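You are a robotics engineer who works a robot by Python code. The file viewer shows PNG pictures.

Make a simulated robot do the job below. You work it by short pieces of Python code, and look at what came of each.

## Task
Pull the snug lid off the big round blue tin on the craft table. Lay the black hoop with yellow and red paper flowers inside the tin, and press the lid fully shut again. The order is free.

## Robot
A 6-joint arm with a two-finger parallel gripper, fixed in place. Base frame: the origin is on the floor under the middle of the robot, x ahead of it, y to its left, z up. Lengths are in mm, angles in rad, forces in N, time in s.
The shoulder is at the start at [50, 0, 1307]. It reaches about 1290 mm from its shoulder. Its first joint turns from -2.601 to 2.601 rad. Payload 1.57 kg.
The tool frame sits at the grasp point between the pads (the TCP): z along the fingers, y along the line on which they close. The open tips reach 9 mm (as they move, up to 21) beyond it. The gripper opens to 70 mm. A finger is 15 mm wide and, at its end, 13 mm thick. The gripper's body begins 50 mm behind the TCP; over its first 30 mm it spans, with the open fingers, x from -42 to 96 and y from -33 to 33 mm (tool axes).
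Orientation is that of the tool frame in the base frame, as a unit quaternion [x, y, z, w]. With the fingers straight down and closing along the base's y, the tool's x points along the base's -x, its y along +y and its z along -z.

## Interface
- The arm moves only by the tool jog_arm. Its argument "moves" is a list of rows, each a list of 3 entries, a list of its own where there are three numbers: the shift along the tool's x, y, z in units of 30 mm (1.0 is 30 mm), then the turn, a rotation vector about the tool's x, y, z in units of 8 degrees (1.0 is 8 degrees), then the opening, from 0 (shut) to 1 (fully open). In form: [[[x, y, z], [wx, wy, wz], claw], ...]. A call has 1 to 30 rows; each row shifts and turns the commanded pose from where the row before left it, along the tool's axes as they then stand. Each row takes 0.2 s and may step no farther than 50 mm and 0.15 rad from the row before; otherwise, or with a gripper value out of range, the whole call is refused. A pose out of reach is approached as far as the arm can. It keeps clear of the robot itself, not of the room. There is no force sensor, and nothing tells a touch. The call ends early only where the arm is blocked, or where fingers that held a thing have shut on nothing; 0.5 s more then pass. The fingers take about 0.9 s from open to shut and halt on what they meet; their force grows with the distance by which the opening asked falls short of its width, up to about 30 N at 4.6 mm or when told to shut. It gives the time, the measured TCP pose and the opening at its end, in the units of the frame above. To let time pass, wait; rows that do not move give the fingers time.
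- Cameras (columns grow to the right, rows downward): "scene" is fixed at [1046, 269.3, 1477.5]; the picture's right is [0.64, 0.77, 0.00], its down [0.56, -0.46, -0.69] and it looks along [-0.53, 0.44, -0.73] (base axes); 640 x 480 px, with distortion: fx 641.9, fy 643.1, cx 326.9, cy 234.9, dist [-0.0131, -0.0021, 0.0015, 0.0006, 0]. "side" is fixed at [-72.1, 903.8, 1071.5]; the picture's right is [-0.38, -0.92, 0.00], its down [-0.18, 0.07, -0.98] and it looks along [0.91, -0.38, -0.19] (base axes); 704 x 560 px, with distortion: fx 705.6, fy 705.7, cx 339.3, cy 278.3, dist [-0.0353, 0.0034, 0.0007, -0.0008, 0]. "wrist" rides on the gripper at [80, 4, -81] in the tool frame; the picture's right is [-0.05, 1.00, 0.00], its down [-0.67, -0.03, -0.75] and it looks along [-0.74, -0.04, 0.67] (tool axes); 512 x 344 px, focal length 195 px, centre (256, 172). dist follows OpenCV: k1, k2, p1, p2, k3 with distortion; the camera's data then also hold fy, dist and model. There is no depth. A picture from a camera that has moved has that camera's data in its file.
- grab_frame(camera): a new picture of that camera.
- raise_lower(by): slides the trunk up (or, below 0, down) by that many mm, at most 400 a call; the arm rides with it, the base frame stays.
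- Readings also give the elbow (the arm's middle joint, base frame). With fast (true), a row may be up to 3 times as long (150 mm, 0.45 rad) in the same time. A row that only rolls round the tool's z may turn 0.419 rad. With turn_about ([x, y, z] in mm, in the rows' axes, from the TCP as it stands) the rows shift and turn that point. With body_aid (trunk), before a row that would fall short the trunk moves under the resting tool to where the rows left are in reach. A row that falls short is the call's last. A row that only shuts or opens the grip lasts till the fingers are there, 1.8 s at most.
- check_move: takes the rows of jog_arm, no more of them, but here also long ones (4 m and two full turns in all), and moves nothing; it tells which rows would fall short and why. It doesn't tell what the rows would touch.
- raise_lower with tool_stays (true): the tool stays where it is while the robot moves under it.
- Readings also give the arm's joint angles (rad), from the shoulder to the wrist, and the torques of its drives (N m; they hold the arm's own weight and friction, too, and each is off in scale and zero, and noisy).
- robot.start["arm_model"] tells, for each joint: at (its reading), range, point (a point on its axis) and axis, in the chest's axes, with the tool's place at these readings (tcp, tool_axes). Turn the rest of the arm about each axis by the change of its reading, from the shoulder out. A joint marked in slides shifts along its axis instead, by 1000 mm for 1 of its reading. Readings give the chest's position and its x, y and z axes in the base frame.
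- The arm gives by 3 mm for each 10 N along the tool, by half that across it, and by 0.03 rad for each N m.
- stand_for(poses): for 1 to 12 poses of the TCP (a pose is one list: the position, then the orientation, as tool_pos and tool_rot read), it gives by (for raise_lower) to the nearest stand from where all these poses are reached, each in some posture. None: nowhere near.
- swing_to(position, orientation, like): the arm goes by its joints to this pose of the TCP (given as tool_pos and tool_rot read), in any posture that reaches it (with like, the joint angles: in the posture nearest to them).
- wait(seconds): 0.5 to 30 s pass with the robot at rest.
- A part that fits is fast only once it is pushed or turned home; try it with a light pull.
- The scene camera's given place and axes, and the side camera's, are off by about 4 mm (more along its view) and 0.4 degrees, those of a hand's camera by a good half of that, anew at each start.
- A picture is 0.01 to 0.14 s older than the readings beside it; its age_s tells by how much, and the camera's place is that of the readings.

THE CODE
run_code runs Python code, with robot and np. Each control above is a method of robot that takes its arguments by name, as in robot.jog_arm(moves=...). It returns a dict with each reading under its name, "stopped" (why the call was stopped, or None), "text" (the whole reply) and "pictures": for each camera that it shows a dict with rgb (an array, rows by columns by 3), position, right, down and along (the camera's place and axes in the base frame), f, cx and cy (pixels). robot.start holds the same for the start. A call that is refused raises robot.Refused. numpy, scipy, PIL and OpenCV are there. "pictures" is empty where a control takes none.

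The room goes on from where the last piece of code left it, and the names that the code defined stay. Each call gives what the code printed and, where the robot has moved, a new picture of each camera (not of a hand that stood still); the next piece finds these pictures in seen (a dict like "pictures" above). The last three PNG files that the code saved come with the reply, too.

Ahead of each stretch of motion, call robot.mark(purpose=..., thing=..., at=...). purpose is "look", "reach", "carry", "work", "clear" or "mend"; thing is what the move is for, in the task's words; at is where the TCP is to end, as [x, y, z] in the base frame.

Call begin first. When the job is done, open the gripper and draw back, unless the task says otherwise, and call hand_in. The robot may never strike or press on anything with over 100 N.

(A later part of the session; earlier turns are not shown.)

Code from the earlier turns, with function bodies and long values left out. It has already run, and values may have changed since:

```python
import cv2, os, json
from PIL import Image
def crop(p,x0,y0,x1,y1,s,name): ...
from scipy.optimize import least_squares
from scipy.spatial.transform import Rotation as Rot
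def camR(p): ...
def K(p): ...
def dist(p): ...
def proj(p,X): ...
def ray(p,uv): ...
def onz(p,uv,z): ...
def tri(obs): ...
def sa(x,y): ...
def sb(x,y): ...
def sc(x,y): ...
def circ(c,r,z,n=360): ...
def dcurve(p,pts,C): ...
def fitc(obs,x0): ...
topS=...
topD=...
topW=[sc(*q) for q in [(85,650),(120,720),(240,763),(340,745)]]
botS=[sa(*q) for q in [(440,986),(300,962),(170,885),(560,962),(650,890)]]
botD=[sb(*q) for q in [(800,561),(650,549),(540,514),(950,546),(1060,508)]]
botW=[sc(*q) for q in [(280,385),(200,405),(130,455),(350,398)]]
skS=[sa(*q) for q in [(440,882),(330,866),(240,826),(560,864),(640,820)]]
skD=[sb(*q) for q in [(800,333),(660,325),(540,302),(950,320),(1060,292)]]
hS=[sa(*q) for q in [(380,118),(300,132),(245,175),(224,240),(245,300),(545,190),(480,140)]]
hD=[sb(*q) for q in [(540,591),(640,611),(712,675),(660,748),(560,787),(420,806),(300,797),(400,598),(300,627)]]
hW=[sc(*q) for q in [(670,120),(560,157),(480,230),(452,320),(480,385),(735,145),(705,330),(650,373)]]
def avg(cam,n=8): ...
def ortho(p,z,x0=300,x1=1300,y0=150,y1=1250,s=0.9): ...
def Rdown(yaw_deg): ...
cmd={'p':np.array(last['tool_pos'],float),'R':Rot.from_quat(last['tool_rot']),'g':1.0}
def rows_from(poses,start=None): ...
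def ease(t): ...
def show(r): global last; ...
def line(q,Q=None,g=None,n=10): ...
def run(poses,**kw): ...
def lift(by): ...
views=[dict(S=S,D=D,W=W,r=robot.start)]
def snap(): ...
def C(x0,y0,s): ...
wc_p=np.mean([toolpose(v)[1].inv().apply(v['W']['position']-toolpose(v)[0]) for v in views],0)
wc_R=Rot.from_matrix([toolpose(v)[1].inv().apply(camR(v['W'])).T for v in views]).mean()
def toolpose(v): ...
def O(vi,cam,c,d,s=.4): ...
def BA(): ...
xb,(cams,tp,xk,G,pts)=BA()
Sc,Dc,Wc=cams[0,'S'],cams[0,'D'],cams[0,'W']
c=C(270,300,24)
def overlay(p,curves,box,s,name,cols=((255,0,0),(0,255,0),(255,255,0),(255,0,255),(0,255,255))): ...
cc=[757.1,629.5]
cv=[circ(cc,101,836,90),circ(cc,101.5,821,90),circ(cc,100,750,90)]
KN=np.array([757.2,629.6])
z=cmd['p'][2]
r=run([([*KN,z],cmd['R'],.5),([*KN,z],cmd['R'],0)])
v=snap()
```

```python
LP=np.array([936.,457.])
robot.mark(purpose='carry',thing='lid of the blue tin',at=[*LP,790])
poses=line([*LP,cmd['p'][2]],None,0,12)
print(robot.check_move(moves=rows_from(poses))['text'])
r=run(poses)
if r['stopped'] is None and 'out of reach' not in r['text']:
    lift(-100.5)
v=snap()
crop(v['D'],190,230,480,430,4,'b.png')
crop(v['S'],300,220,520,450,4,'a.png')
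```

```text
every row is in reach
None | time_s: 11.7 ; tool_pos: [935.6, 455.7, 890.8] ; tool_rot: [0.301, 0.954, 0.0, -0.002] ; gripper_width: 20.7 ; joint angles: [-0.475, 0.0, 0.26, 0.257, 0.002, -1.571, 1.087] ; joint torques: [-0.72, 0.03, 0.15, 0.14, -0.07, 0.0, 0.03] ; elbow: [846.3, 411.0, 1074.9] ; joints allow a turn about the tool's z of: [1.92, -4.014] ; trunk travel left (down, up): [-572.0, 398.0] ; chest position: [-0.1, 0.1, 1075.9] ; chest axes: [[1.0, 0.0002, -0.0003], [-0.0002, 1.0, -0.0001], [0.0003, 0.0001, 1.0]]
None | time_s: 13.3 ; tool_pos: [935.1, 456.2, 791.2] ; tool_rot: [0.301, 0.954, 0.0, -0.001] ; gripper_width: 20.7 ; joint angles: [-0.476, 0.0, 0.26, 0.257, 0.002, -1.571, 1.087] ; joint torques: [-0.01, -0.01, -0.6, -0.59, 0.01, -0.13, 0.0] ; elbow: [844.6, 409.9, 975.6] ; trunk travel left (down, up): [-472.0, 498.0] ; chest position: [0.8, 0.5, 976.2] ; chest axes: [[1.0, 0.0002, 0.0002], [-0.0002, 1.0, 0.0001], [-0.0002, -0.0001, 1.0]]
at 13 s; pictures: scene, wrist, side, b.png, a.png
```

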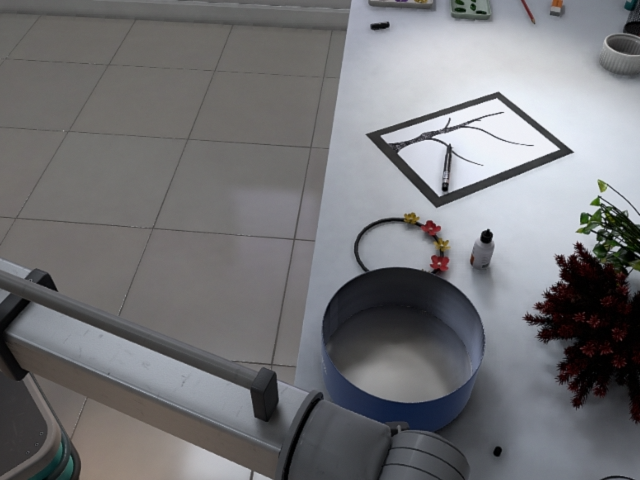

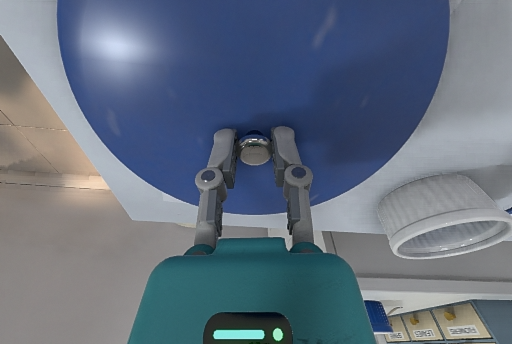

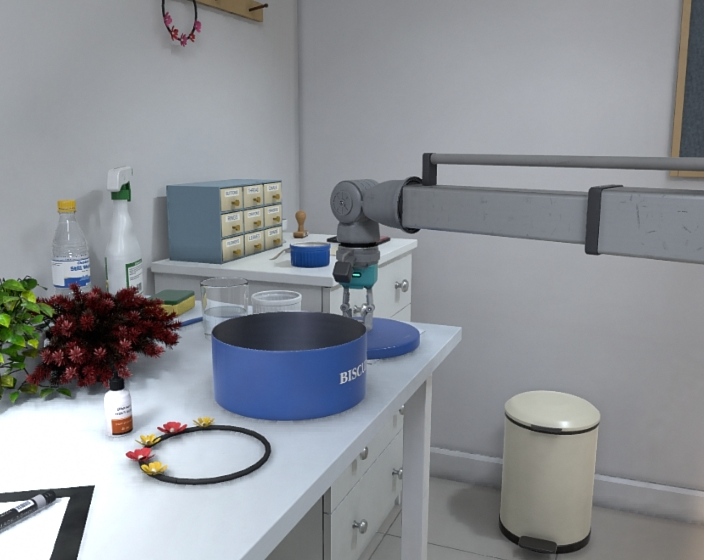

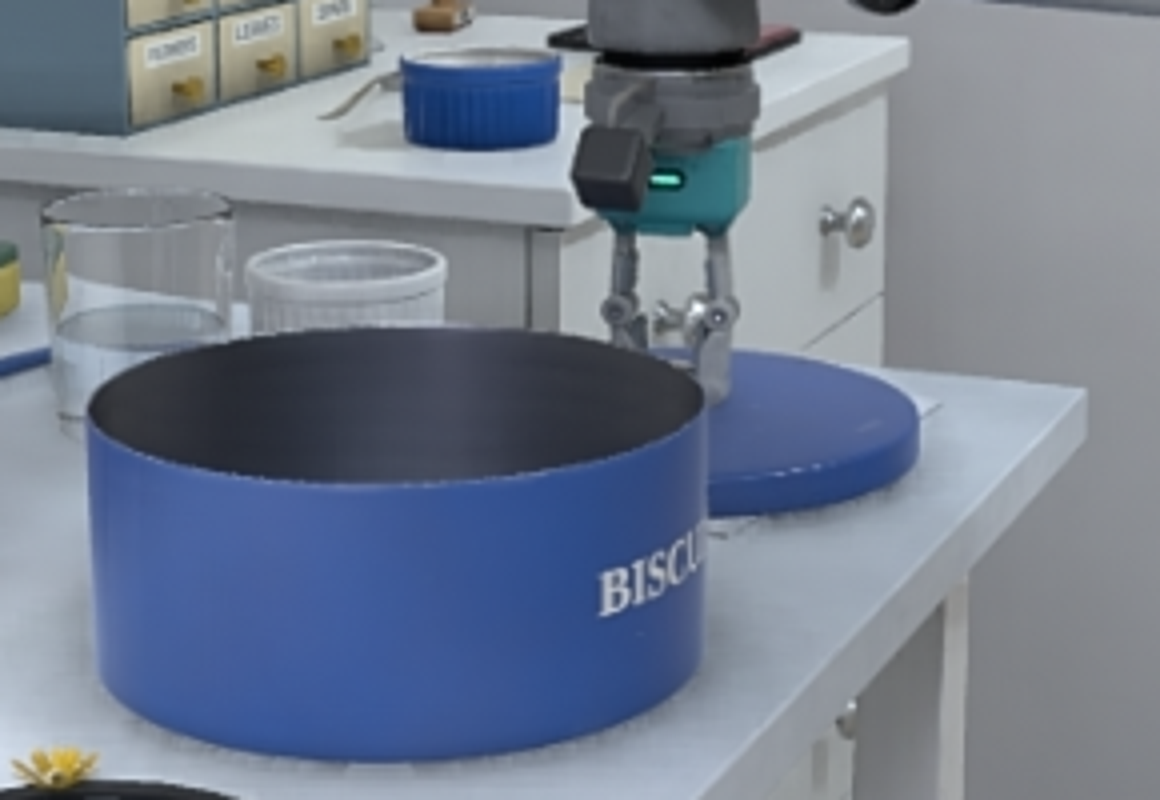

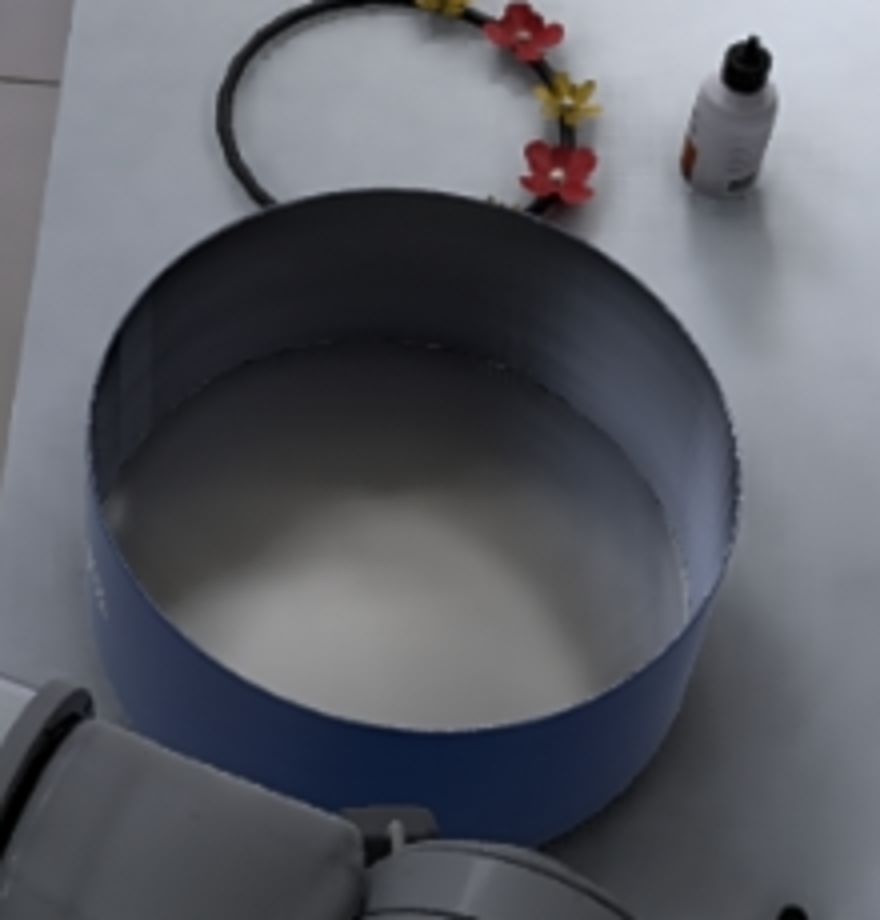

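```python
from scipy.ndimage import map_coordinates, gaussian_filter
def edgepts(p,Cv,chan,half=3.0,minG=4,mask=None,sign=0):
    # subpixel strongest edge along the normal of projected curve
    img=chan(p['rgb'].astype(float));uv=proj(p,Cv);t=np.gradient(uv,axis=0);t/=np.linalg.norm(t,axis=1)[:,None];nrm=np.c_[t[:,1],-t[:,0]]
    s=np.arange(-half,half+.01,.1);out=[];H,Wd=img.shape[:2]
    for q,n in zip(uv,nrm):
        if not(5<q[0]<Wd-5 and 5<q[1]<H-5):continue
        if mask and not mask(q):continue
        tt=np.array([-n[1],n[0]])
        prof=lambda o:np.mean([map_coordinates(img,[(q[1]+k*tt[1]+(s+o)*n[1]),(q[0]+k*tt[0]+(s+o)*n[0])],order=1) for k in(-1.5,-.75,0,.75,1.5)],0)
        g=np.abs(prof(.7)-prof(-.7));i=g.argmax()
        if g[i]<minG or i<3 or i>len(s)-4:continue
        w=np.clip(g-.5*g[i],0,None)*(np.abs(s-s[i])<1.5);out.append(q+n*(w@s/w.sum()))
    return np.array(out)
gray=lambda a:a.mean(2); red=lambda a:a[...,0]
def fixcam(q,c):
    q=dict(q);src=cams[0,c]
    for k in('position','right','down','along'):q[k]=src[k]
    return q
e=xb[12:18];M=(wc_R*Rot.from_rotvec(e[3:])).as_matrix()
def wtool(q):
    q=dict(q);q.update(position=wc_p+e[:3],right=M[:,0],down=M[:,1],along=M[:,2]);return q
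def wbase(q,p,R):
    q=wtool(q);q.update(position=p+R.apply(q['position']),right=R.apply(q['right']),down=R.apply(q['down']),along=R.apply(q['along']));return q
def lidcurve(x,r=99.3,n=360):
    return Rot.from_rotvec([x[3],x[4],0]).apply(circ([0,0],r,0,n))+x[:3]
def lidfit(v,x0=(0,0,27,0,0)):
    p=wtool(v['W']);x=np.array(x0,float)
    for half in(7,3):
        E=edgepts(p,lidcurve(x,n=240),red,half,15,lambda q:not(185<q[0]<230 or 280<q[0]<322))
        r=least_squares(lambda x:dcurve(p,E,lidcurve(x)),x,loss='soft_l1',f_scale=.3,x_scale=[1,1,1,.01,.01]);x=r.x
    return x,len(E),np.median(np.abs(r.fun))
for i in(3,4,5):print(i,lidfit(views[i]))
v=views[5];Sx,Dx=fixcam(v['S'],'S'),fixcam(v['D'],'D')
def rimfit(v,mS=None,mD=None):
    Sx,Dx=fixcam(v['S'],'S'),fixcam(v['D'],'D');x=[757.3,630,97.5,834]
    ES=edgepts(Sx,circ(x[:2],x[2],x[3],180),red,3,20,mS);ED=edgepts(Dx,circ(x[:2],x[2],x[3],180),gray,3,15,mD)
    r=least_squares(lambda x:np.r_[dcurve(Sx,ES,circ(x[:2],x[2],x[3])),dcurve(Dx,ED,circ(x[:2],x[2],x[3]))],x,loss='soft_l1',f_scale=.3)
    return r.x,len(ES),len(ED),np.median(np.abs(r.fun))
print('rim',rimfit(v))
c=C(300,220,4)
for z in(749,751,753,756):
    print(z,[round(np.linalg.norm(onz(Sx,c(*q),z)[:2]-[757.3,630]),1) for q in[(320,345),(430,345),(500,366),(210,380),(686,590)]])
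# hand camera's lowest edge
c=C(220,220,6);d=ray(Dx,c(247,250));Rt=Rdown(-35);o=Rt.inv().apply(Dx['position']-[757.2,629.6,860.5]);dd=Rt.inv().apply(d)
for xx in(80,88,96):print(o+dd*(xx-o[0])/dd[0])
overlay(Dx,[circ(LP,100,749,120),circ([757.3,630],97.5,749,120)],(200,290,440,430),5,'a.png')
```

```text
3 (array([-0.033,  0.435, 24.97 ,  0.006, -0.004]), 139, np.float64(0.04306771479726702))
4 (array([-0.009,  0.444, 25.   ,  0.006, -0.005]), 139, np.float64(0.05463961981149008))
5 (array([ 0.115,  0.115, 24.23 ,  0.004, -0.005]), 139, np.float64(0.04240429014271646))
rim (array([757.57 , 629.563,  97.516, 833.014]), 168, 180, np.float64(0.26001512358172174))
749 [np.float64(98.3), np.float64(99.3), np.float64(98.9), np.float64(99.2), np.float64(96.5)]
751 [np.float64(96.9), np.float64(97.8), np.float64(97.4), np.float64(98.0), np.float64(96.0)]
753 [np.float64(95.5), np.float64(96.2), np.float64(95.9), np.float64(96.9), np.float64(95.5)]
756 [np.float64(93.3), np.float64(93.9), np.float64(93.7), np.float64(95.2), np.float64(94.8)]
[ 80.      8.803 -72.32 ]
[ 88.      6.052 -73.753]
[ 96.      3.3   -75.186]
at 13 s; pictures: a.png
```

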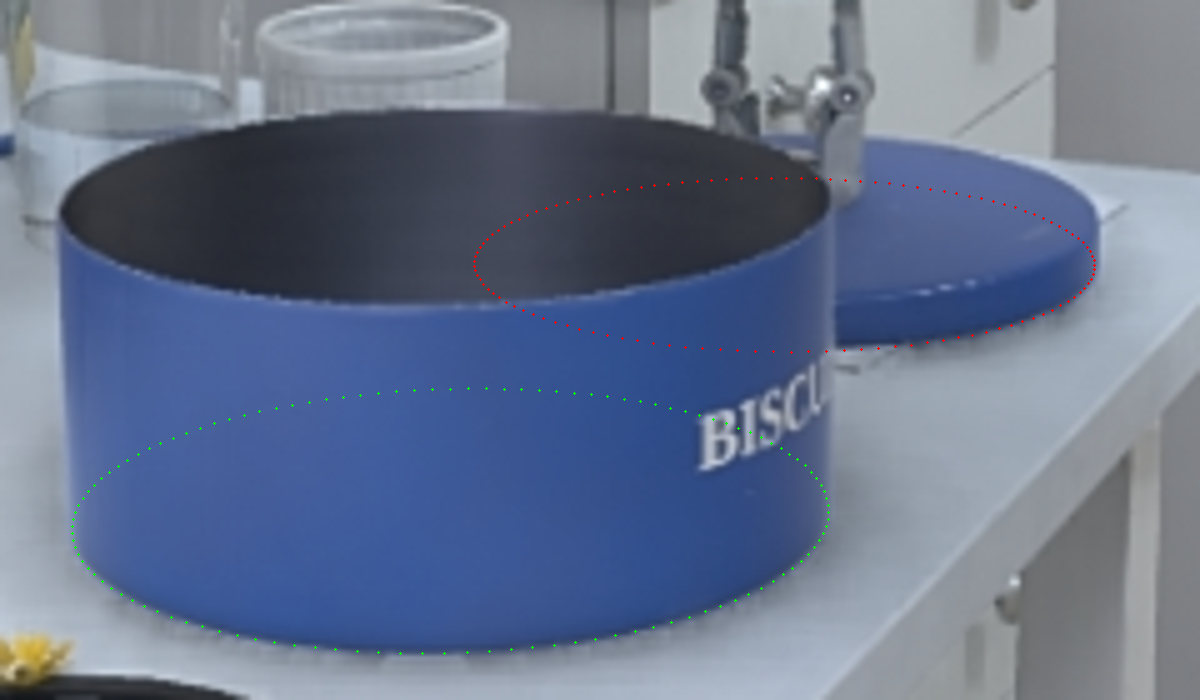

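```python
robot.mark(purpose='clear',thing='lid of the blue tin',at=[*LP,872])
run([(cmd['p'],cmd['R'],.5)])
lift(82)
vL=snap()
HC=np.array([613.4,771.2]);u=np.array([np.cos(np.radians(55)),np.sin(np.radians(55))]);HG=HC-64.7*u
robot.mark(purpose='reach',thing='black hoop with yellow and red paper flowers',at=[*HG,771])
r=run(line([*HG,cmd['p'][2]],None,.4,16))
v=snap()
crop(v['D'],100,230,380,500,4,'b.png')
crop(v['W'],170,0,470,220,4,'c.png')
```

```text
None | time_s: 14.2 ; tool_pos: [935.2, 456.2, 790.7] ; tool_rot: [0.301, 0.954, 0.0, -0.001] ; gripper_width: 34.8 ; joint angles: [-0.476, 0.0, 0.26, 0.257, 0.002, -1.571, 1.087] ; joint torques: [0.18, -0.02, -0.04, -0.11, 0.02, -0.02, 0.01] ; elbow: [844.6, 409.9, 975.6] ; joints allow a turn about the tool's z of: [1.92, -4.014] ; trunk travel left (down, up): [-472.0, 498.0] ; chest position: [1.1, 0.7, 976.1] ; chest axes: [[1.0, 0.0002, -0.0002], [-0.0002, 1.0, -0.0001], [0.0002, 0.0001, 1.0]]
None | time_s: 15.8 ; tool_pos: [935.5, 456.3, 873.4] ; tool_rot: [0.301, 0.954, 0.0, -0.001] ; gripper_width: 34.8 ; joint angles: [-0.475, 0.0, 0.26, 0.257, 0.002, -1.571, 1.087] ; joint torques: [-0.08, 0.01, 0.07, 0.01, 0.02, -0.04, 0.0] ; elbow: [846.5, 410.7, 1061.8] ; trunk travel left (down, up): [-554.0, 416.0] ; chest position: [0.1, 0.1, 1058.1] ; chest axes: [[1.0, 0.0001, -0.0001], [-0.0001, 1.0, 0.0], [0.0001, 0.0, 1.0]]
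None | time_s: 19.3 ; tool_pos: [574.4, 717.4, 872.9] ; tool_rot: [0.302, 0.953, 0.0, 0.002] ; gripper_width: 28.5 ; joint angles: [-0.939, 0.0, 0.206, 0.202, -0.003, -1.571, 1.552] ; joint torques: [0.17, 0.01, 0.13, -0.12, 0.09, -0.03, -0.01] ; elbow: [518.1, 638.5, 1058.1] ; joints allow a turn about the tool's z of: [1.396, -4.538] ; trunk travel left (down, up): [-554.0, 416.0] ; chest position: [0.0, 0.2, 1057.9] ; chest axes: [[1.0, 0.0001, -0.0001], [-0.0001, 1.0, -0.0001], [0.0001, 0.0001, 1.0]]
at 19 s; pictures: scene, wrist, side, b.png, c.png
```

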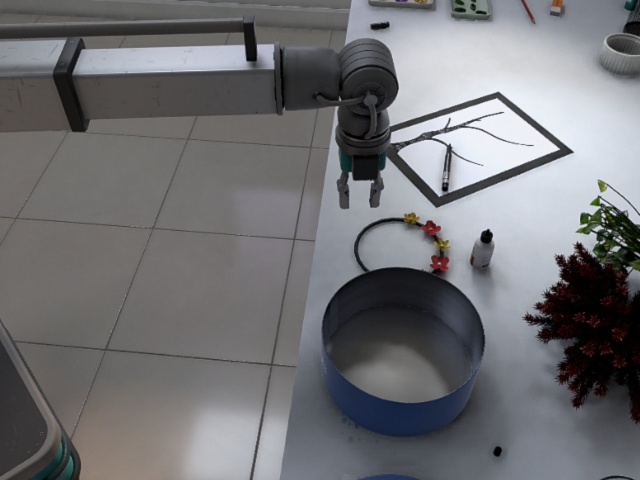

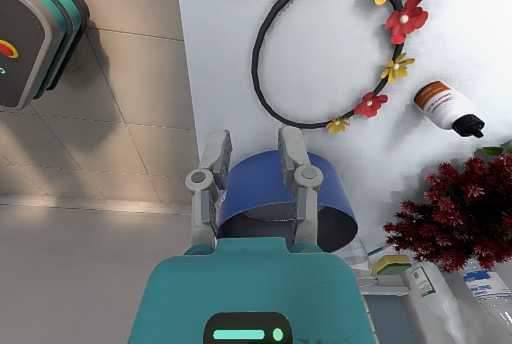

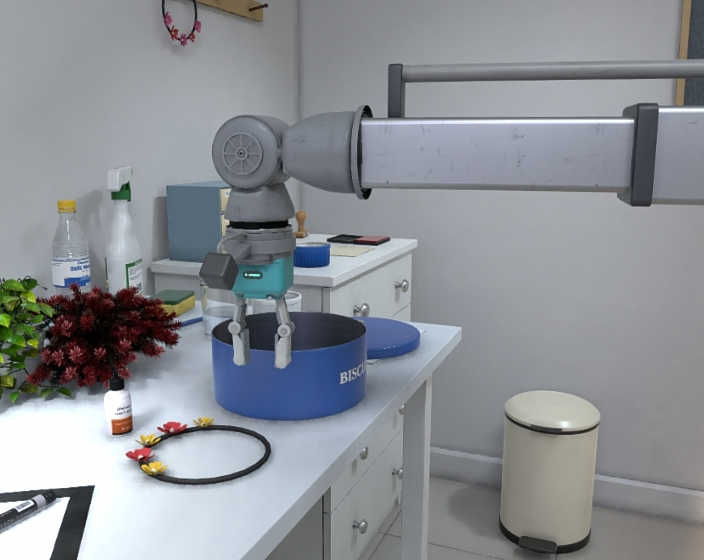

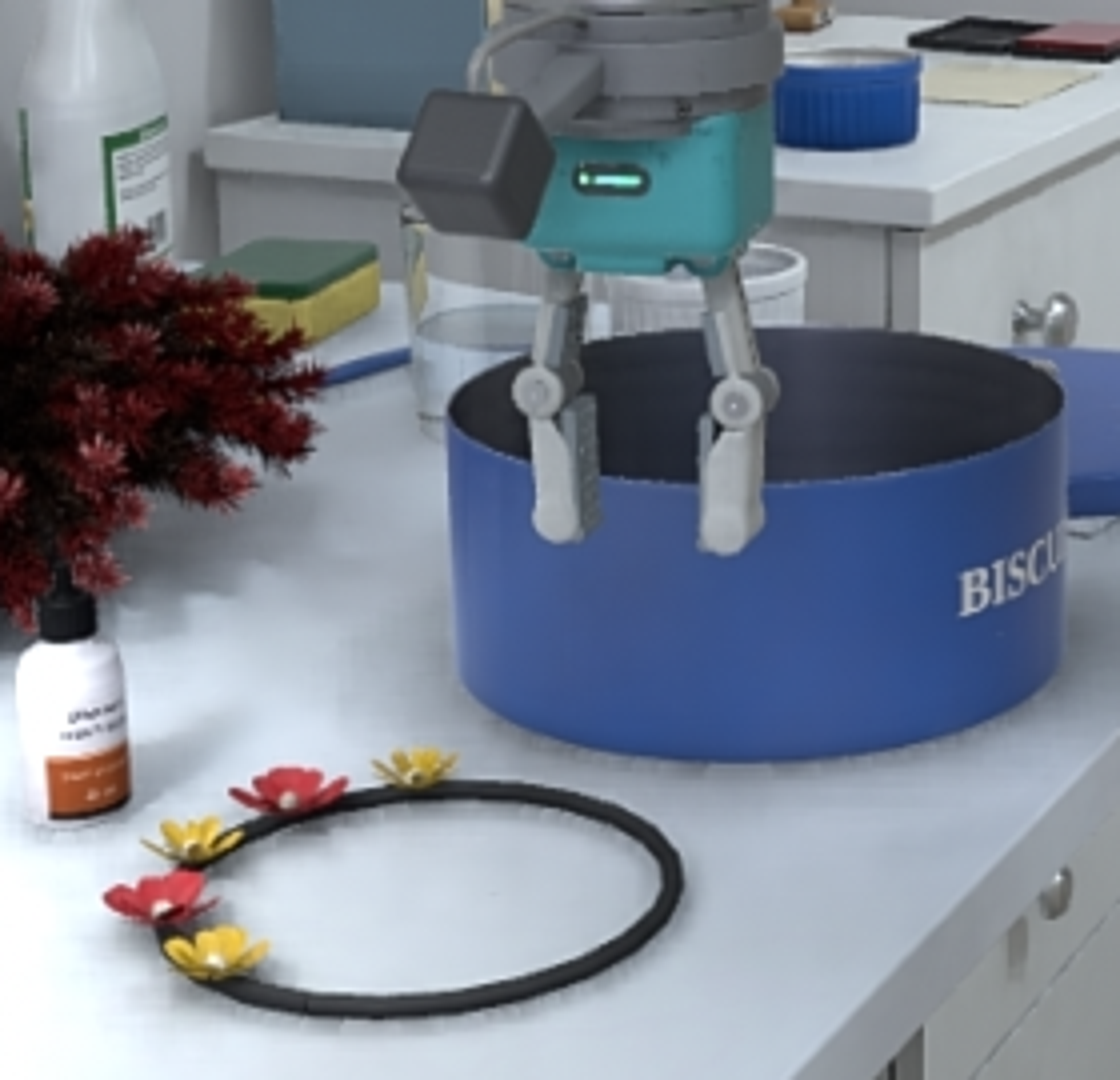

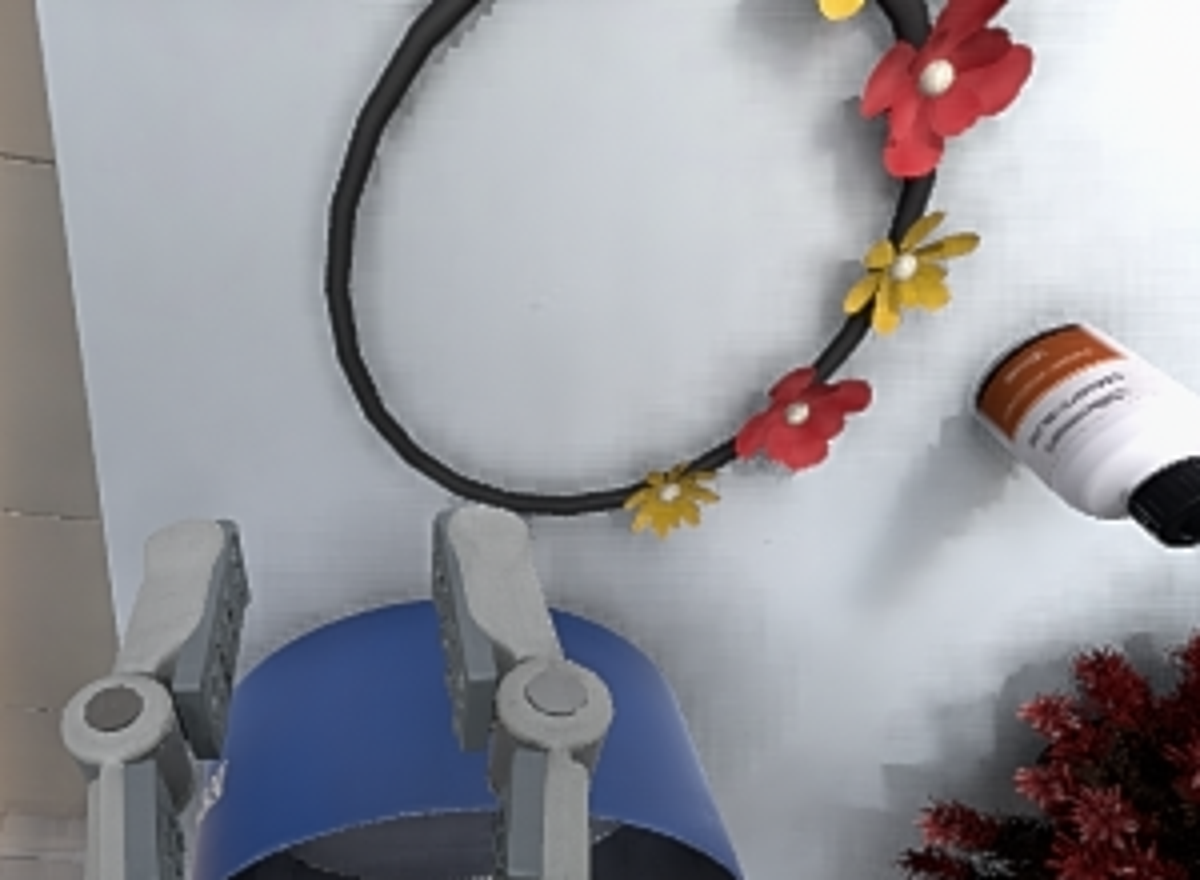

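```python
print(len(views))
O(7,'W',C(170,0,4),{'f1':(937,77),'f2':(904,267),'f3':(798,412),'f4':(670,491),('k',2,1,-1):(111,707),('k',2,1,1):(556,691)},.3)
O(7,'W',C(170,0,4),{('t',2,1,-1):(236,521),('t',2,-1,-1):(250,592),('t',2,1,1):(436,513),('t',2,-1,1):(431,584)},.8)
O(7,'D',C(100,230,4),{('k',2,1,1):(534,393),('k',2,1,-1):(733,404),'f0':(216,961),'f1':(163,910),'f2':(193,847),'f3':(289,800),'f4':(415,777)},.3)
O(3,'W',C(170,80,5),{('k',3,1,-1):(190,478),('k',3,1,1):(644,463),'knob':(426,347)},.4)
O(3,'W',C(170,80,5),{('t',3,1,-1):(335,247),('t',3,1,1):(504,240)},.8)
O(3,'D',C(220,220,6),{('k',3,1,1):(308,458),('k',3,1,-1):(497,466)},.4)
xb2,(cams2,tp2,xk,G,pts2)=BA()
hW7=[C(170,0,4)(*q) for q in[(440,15),(385,95),(350,190),(338,270),(350,360),(400,440),(470,488),(560,505),(840,345),(915,200),(715,458)]]
hx,res=fitc([(cams2[0,'S'],hS),(cams2[0,'D'],hD),(cams2[0,'W'],hW),(cams2[7,'W'],hW7)],[610,770,70,753]);print(hx,res)
print('hoop centre in tool',tp2[7][1].inv().apply(np.array([hx[0],hx[1],hx[3]])-tp2[7][0]))
c=C(170,0,4);print('tube',np.linalg.norm(onz(cams2[7,'W'],c(327,245),752)-onz(cams2[7,'W'],c(351,245),752)))
```

```text
8
cost 27.634078224048697 233 max 2.8814095622673257
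[[-0.316 -2.433  4.64  -0.002  0.004 -0.003]
 [ 1.114  2.721  2.138 -0.002 -0.002  0.002]
 [-3.799  0.396  5.763 -0.002  0.002  0.   ]
 [-0.494 -0.18   0.779  0.001  0.001  0.   ]
 [ 1.083 -0.205 -0.023  0.    -0.     0.001]
 [-0.871  0.166  0.056  0.    -0.    -0.   ]
 [ 0.08   0.436 -0.472 -0.     0.    -0.   ]
 [ 0.     0.     0.     0.     0.     0.   ]
 [ 0.     0.    -0.    -0.     0.    -0.   ]
 [ 0.     0.    -0.    -0.     0.    -0.   ]
 [ 0.391 -0.252 -0.171 -0.001  0.    -0.001]]
8.603496444055185 [[ 45.969 -28.417  35.624   8.727]
 [ 34.391 -19.961  23.862  17.29 ]
 [ 25.471 -16.733  14.699  20.458]
 [ 20.846 -16.275   9.995  20.595]]
blk [916.765 639.605 752.085] [0.981 0.989 1.789]
f0 [581.313 827.835 756.528] [0.849 0.731 0.896]
f1 [615.808 836.093 756.369] [0.731 0.708 0.885]
f2 [650.988 824.133 756.521] [0.776 0.696 0.888]
f3 [673.824 795.182 756.177] [0.804 0.667 0.883]
f4 [677.007 759.5   756.087] [1.089 0.653 0.997]
knob [757.056 629.548 850.135] [0.561 0.498 0.775]
p1 [822.861 484.266 749.   ] [1.373 1.008 1.422]
p3 [1066.431  413.491  751.555] [3.148 2.069 2.724]
pic [585.192 882.565 749.753] [1.041 0.904 1.062]
[array([ 474.202,  515.278, 1120.246]), array([ 757.105,  626.794, 1120.207]), array([756.434, 627.122, 892.452]), array([756.518, 629.645, 860.949]), array([754.431, 628.872, 890.001]), array([934.714, 455.558, 790.789]), array([935.06 , 455.897, 871.941]), array([576.168, 718.548, 872.717])]
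[613.395 770.908  64.882 751.535] [ 0.   0.6  0.3  0.3  0.4  0.  -0.1 -0.  -0.4 -0.4 -0.1 -0.4 -0.3  0.7
  0.3  0.1 -0.  -0.1  0.6  0.1 -0.  -0.7  0.1 -0.1  0.  -0.  -0.5 -0.
  0.4 -0.1  0.   0.2 -0.5  0.3 -0.2]
hoop centre in tool [  0.121  64.274 121.166]
tube 5.522860303146622
at 19 s; pictures: none, as the robot has not moved
```

```python
robot.mark(purpose='reach',thing='black hoop with yellow and red paper flowers',at=[*HG,770])
lift(-102.5)
r=run([(cmd['p'],cmd['R'],0)])
v=snap()
crop(v['D'],110,340,330,500,5,'b.png')
crop(v['W'],170,20,470,240,4,'c.png')
```

```text
None | time_s: 21.2 ; tool_pos: [574.3, 717.1, 770.4] ; tool_rot: [0.301, 0.954, 0.001, 0.002] ; gripper_width: 26.9 ; joint angles: [-0.939, 0.0, 0.206, 0.202, -0.002, -1.571, 1.552] ; joint torques: [-0.16, 0.02, 0.32, 0.24, 0.03, 0.02, 0.0] ; elbow: [513.8, 639.0, 956.0] ; trunk travel left (down, up): [-451.0, 519.0] ; chest position: [-0.3, -0.8, 955.7] ; chest axes: [[1.0, 0.0001, 0.0005], [-0.0001, 1.0, 0.0006], [-0.0005, -0.0006, 1.0]]
None | time_s: 22.2 ; tool_pos: [574.5, 717.2, 770.7] ; tool_rot: [0.301, 0.954, 0.0, 0.001] ; gripper_width: 7.0 ; joint angles: [-0.939, 0.0, 0.206, 0.202, 0.0, -1.571, 1.55] ; joint torques: [-0.08, 0.01, 0.38, 0.29, -0.07, 0.12, 0.0] ; elbow: [516.7, 638.4, 955.9] ; joints allow a turn about the tool's z of: [1.396, -4.538] ; trunk travel left (down, up): [-451.0, 519.0] ; chest position: [0.2, -0.3, 956.7] ; chest axes: [[1.0, 0.0001, 0.0004], [-0.0001, 1.0, 0.0004], [-0.0004, -0.0004, 1.0]]
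at 22 s; pictures: scene, wrist, side, b.png, c.png
```

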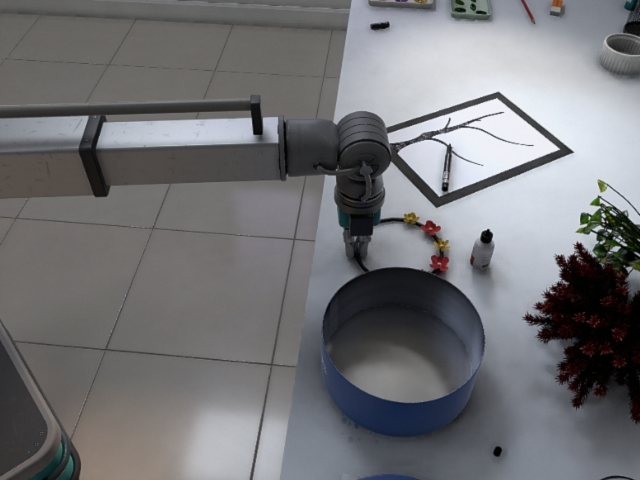

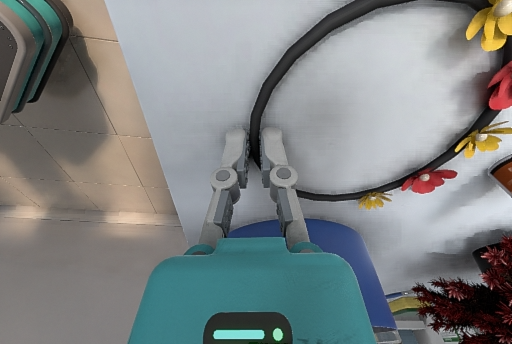

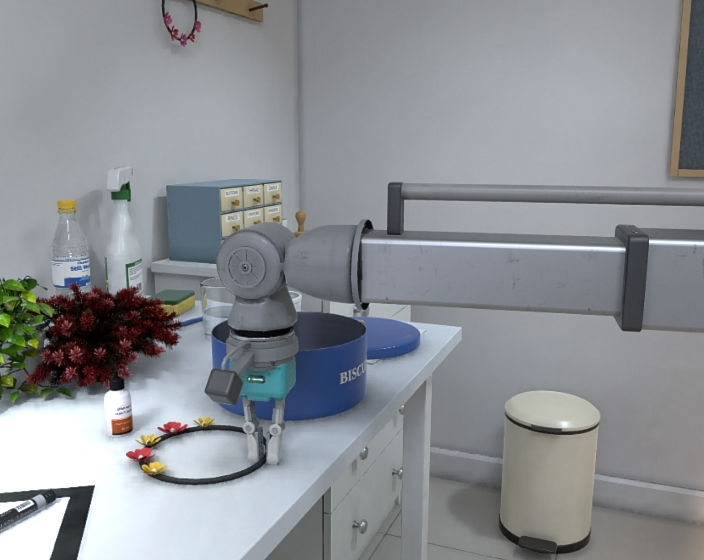

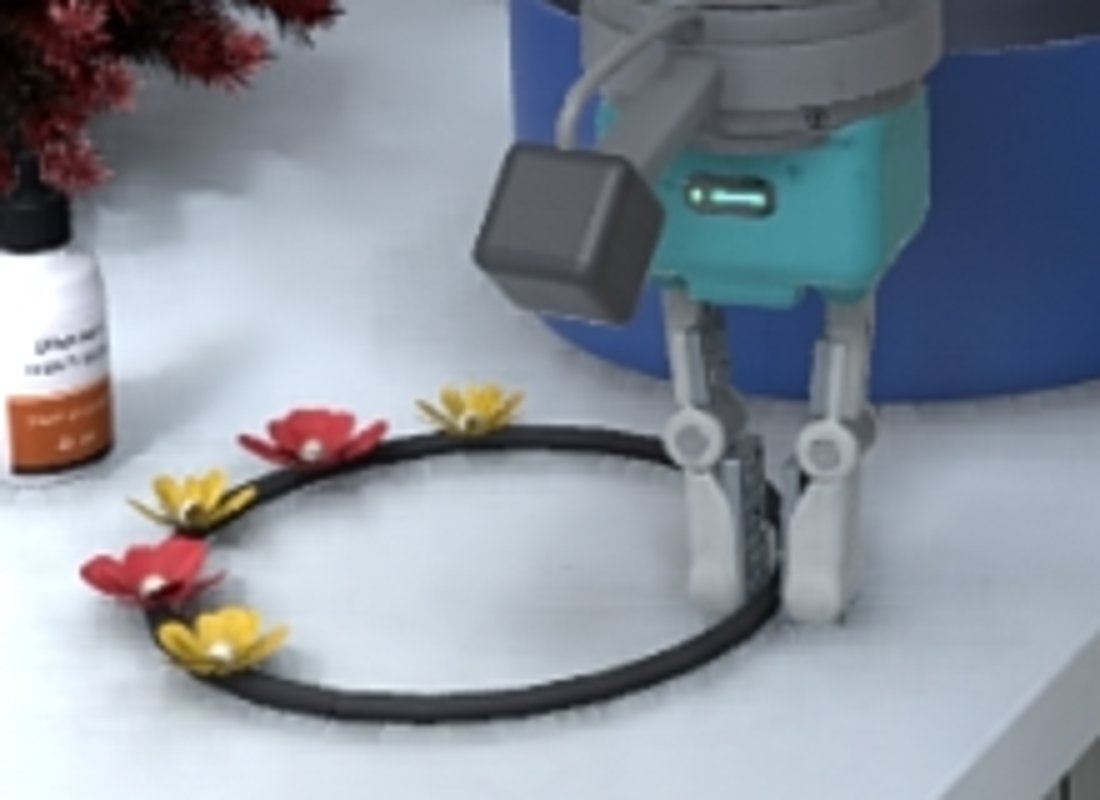

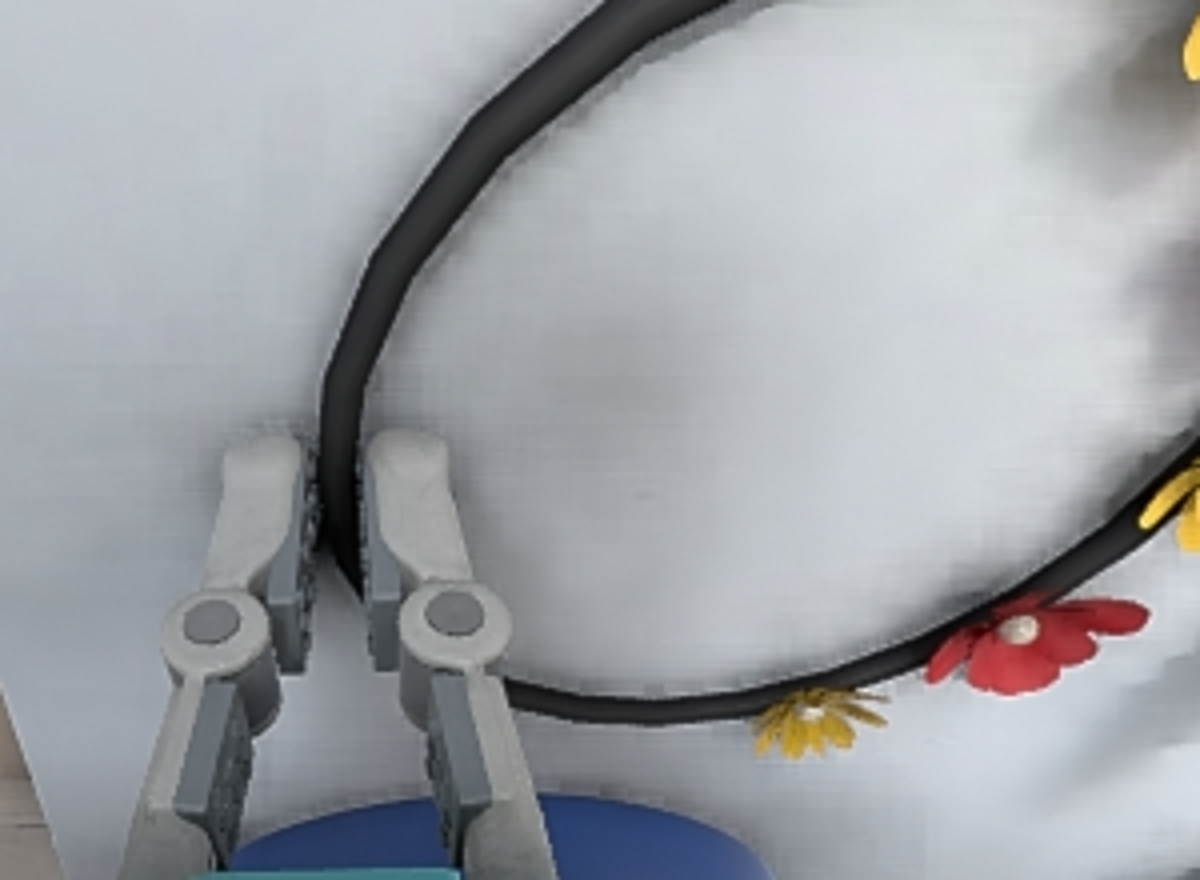

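```python
TC=np.array([757.4,629.7]);HP=TC-54.5*u
robot.mark(purpose='carry',thing='black hoop with yellow and red paper flowers',at=[*HP,773])
lift(110)
v=snap()
crop(v['D'],100,240,380,460,4,'b.png')
```

```text
None | time_s: 23.8 ; tool_pos: [573.3, 717.9, 880.6] ; tool_rot: [0.301, 0.954, 0.0, 0.001] ; gripper_width: 7.0 ; joint angles: [-0.939, 0.0, 0.206, 0.202, -0.002, -1.571, 1.55] ; joint torques: [0.17, 0.04, 0.32, -0.14, 0.03, 0.06, -0.01] ; elbow: [519.2, 634.8, 1068.1] ; trunk travel left (down, up): [-561.0, 409.0] ; chest position: [-0.1, -0.6, 1066.9] ; chest axes: [[1.0, 0.0, 0.0001], [0.0, 1.0, 0.0001], [-0.0001, -0.0001, 1.0]]
at 24 s; pictures: scene, wrist, side, b.png
```

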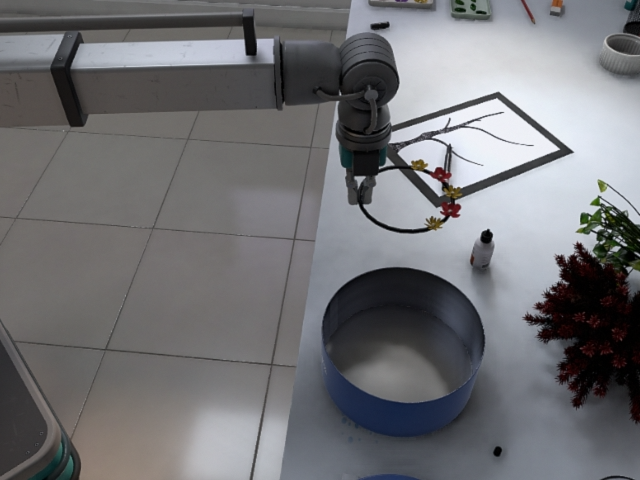

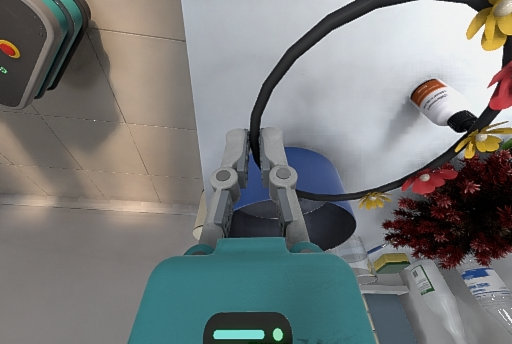

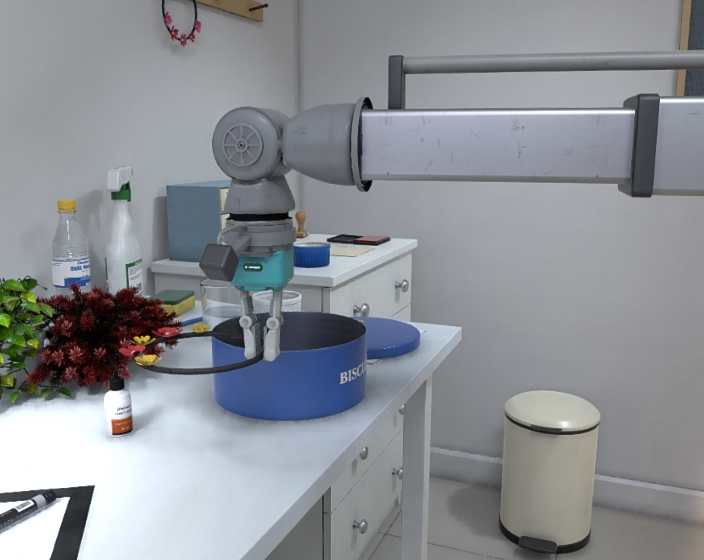

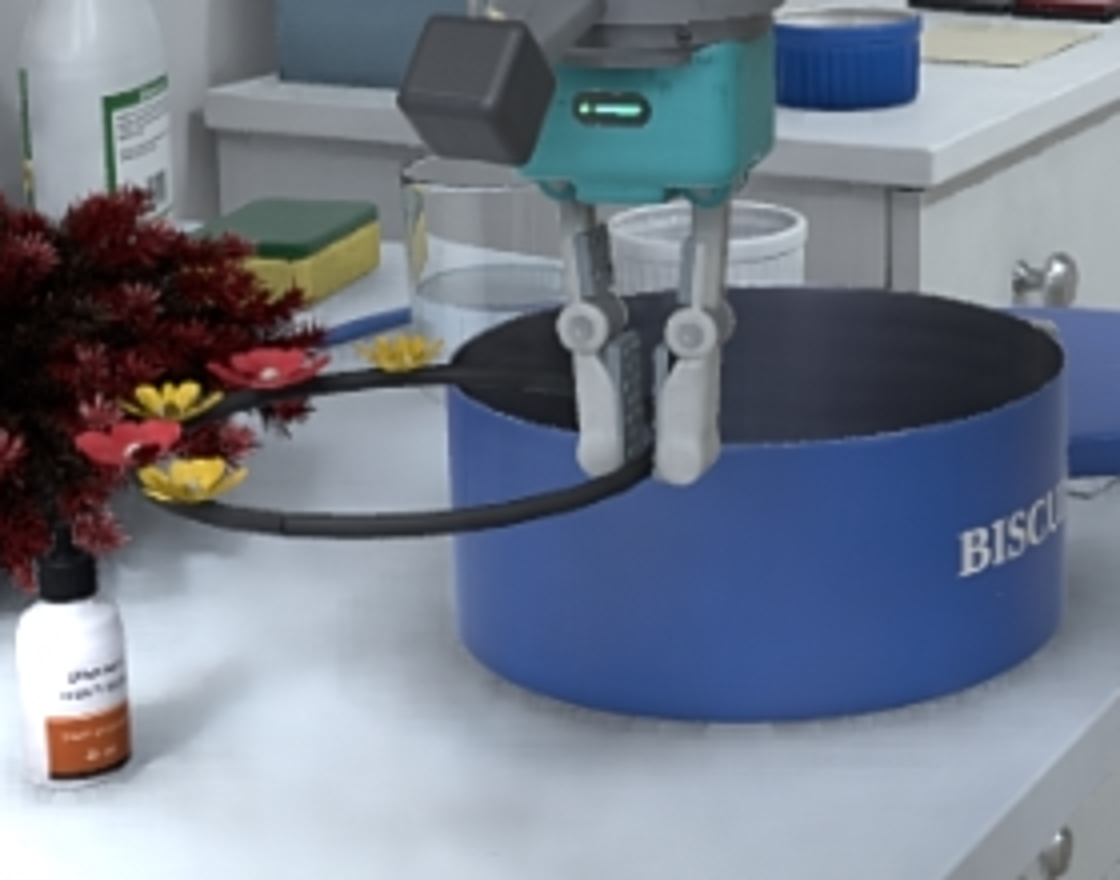

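```python
r=run(line([*HP,cmd['p'][2]],None,0,10))
v=snap()
cams=cams2
Sx,Dx=fixcam(v['S'],'S'),fixcam(v['D'],'D')
def toolbox(x0,x1,y0,y1,z):
    t=np.linspace(0,1,25)[:,None];c=np.array([[x0,y0,z],[x1,y0,z],[x1,y1,z],[x0,y1,z],[x0,y0,z]],float)
    return cmd['R'].apply(np.vstack([c[i]+(c[i+1]-c[i])*t for i in range(4)]))+cmd['p']
cv=[circ(TC,96.5,872,120),circ(TC,96.5,880+61,120),toolbox(-42,18,-33,33,-61)]
overlay(Sx,cv,(300,200,520,430),5,'a.png');overlay(Dx,cv,(195,190,385,370),6,'b.png')
```

```text
None | time_s: 26.1 ; tool_pos: [726.8, 585.0, 879.6] ; tool_rot: [0.301, 0.954, 0.0, 0.0] ; gripper_width: 7.0 ; joint angles: [-0.714, 0.0, 0.208, 0.204, -0.002, -1.571, 1.325] ; joint torques: [-0.73, 0.0, -0.14, -0.25, -0.07, 0.05, -0.01] ; elbow: [648.5, 520.3, 1066.0] ; joints allow a turn about the tool's z of: [1.571, -4.189] ; trunk travel left (down, up): [-561.0, 409.0] ; chest position: [-0.5, 0.1, 1066.4] ; chest axes: [[1.0, 0.0, -0.0001], [0.0, 1.0, 0.0], [0.0001, 0.0, 1.0]]
at 26 s; pictures: scene, wrist, side, a.png, b.png
```

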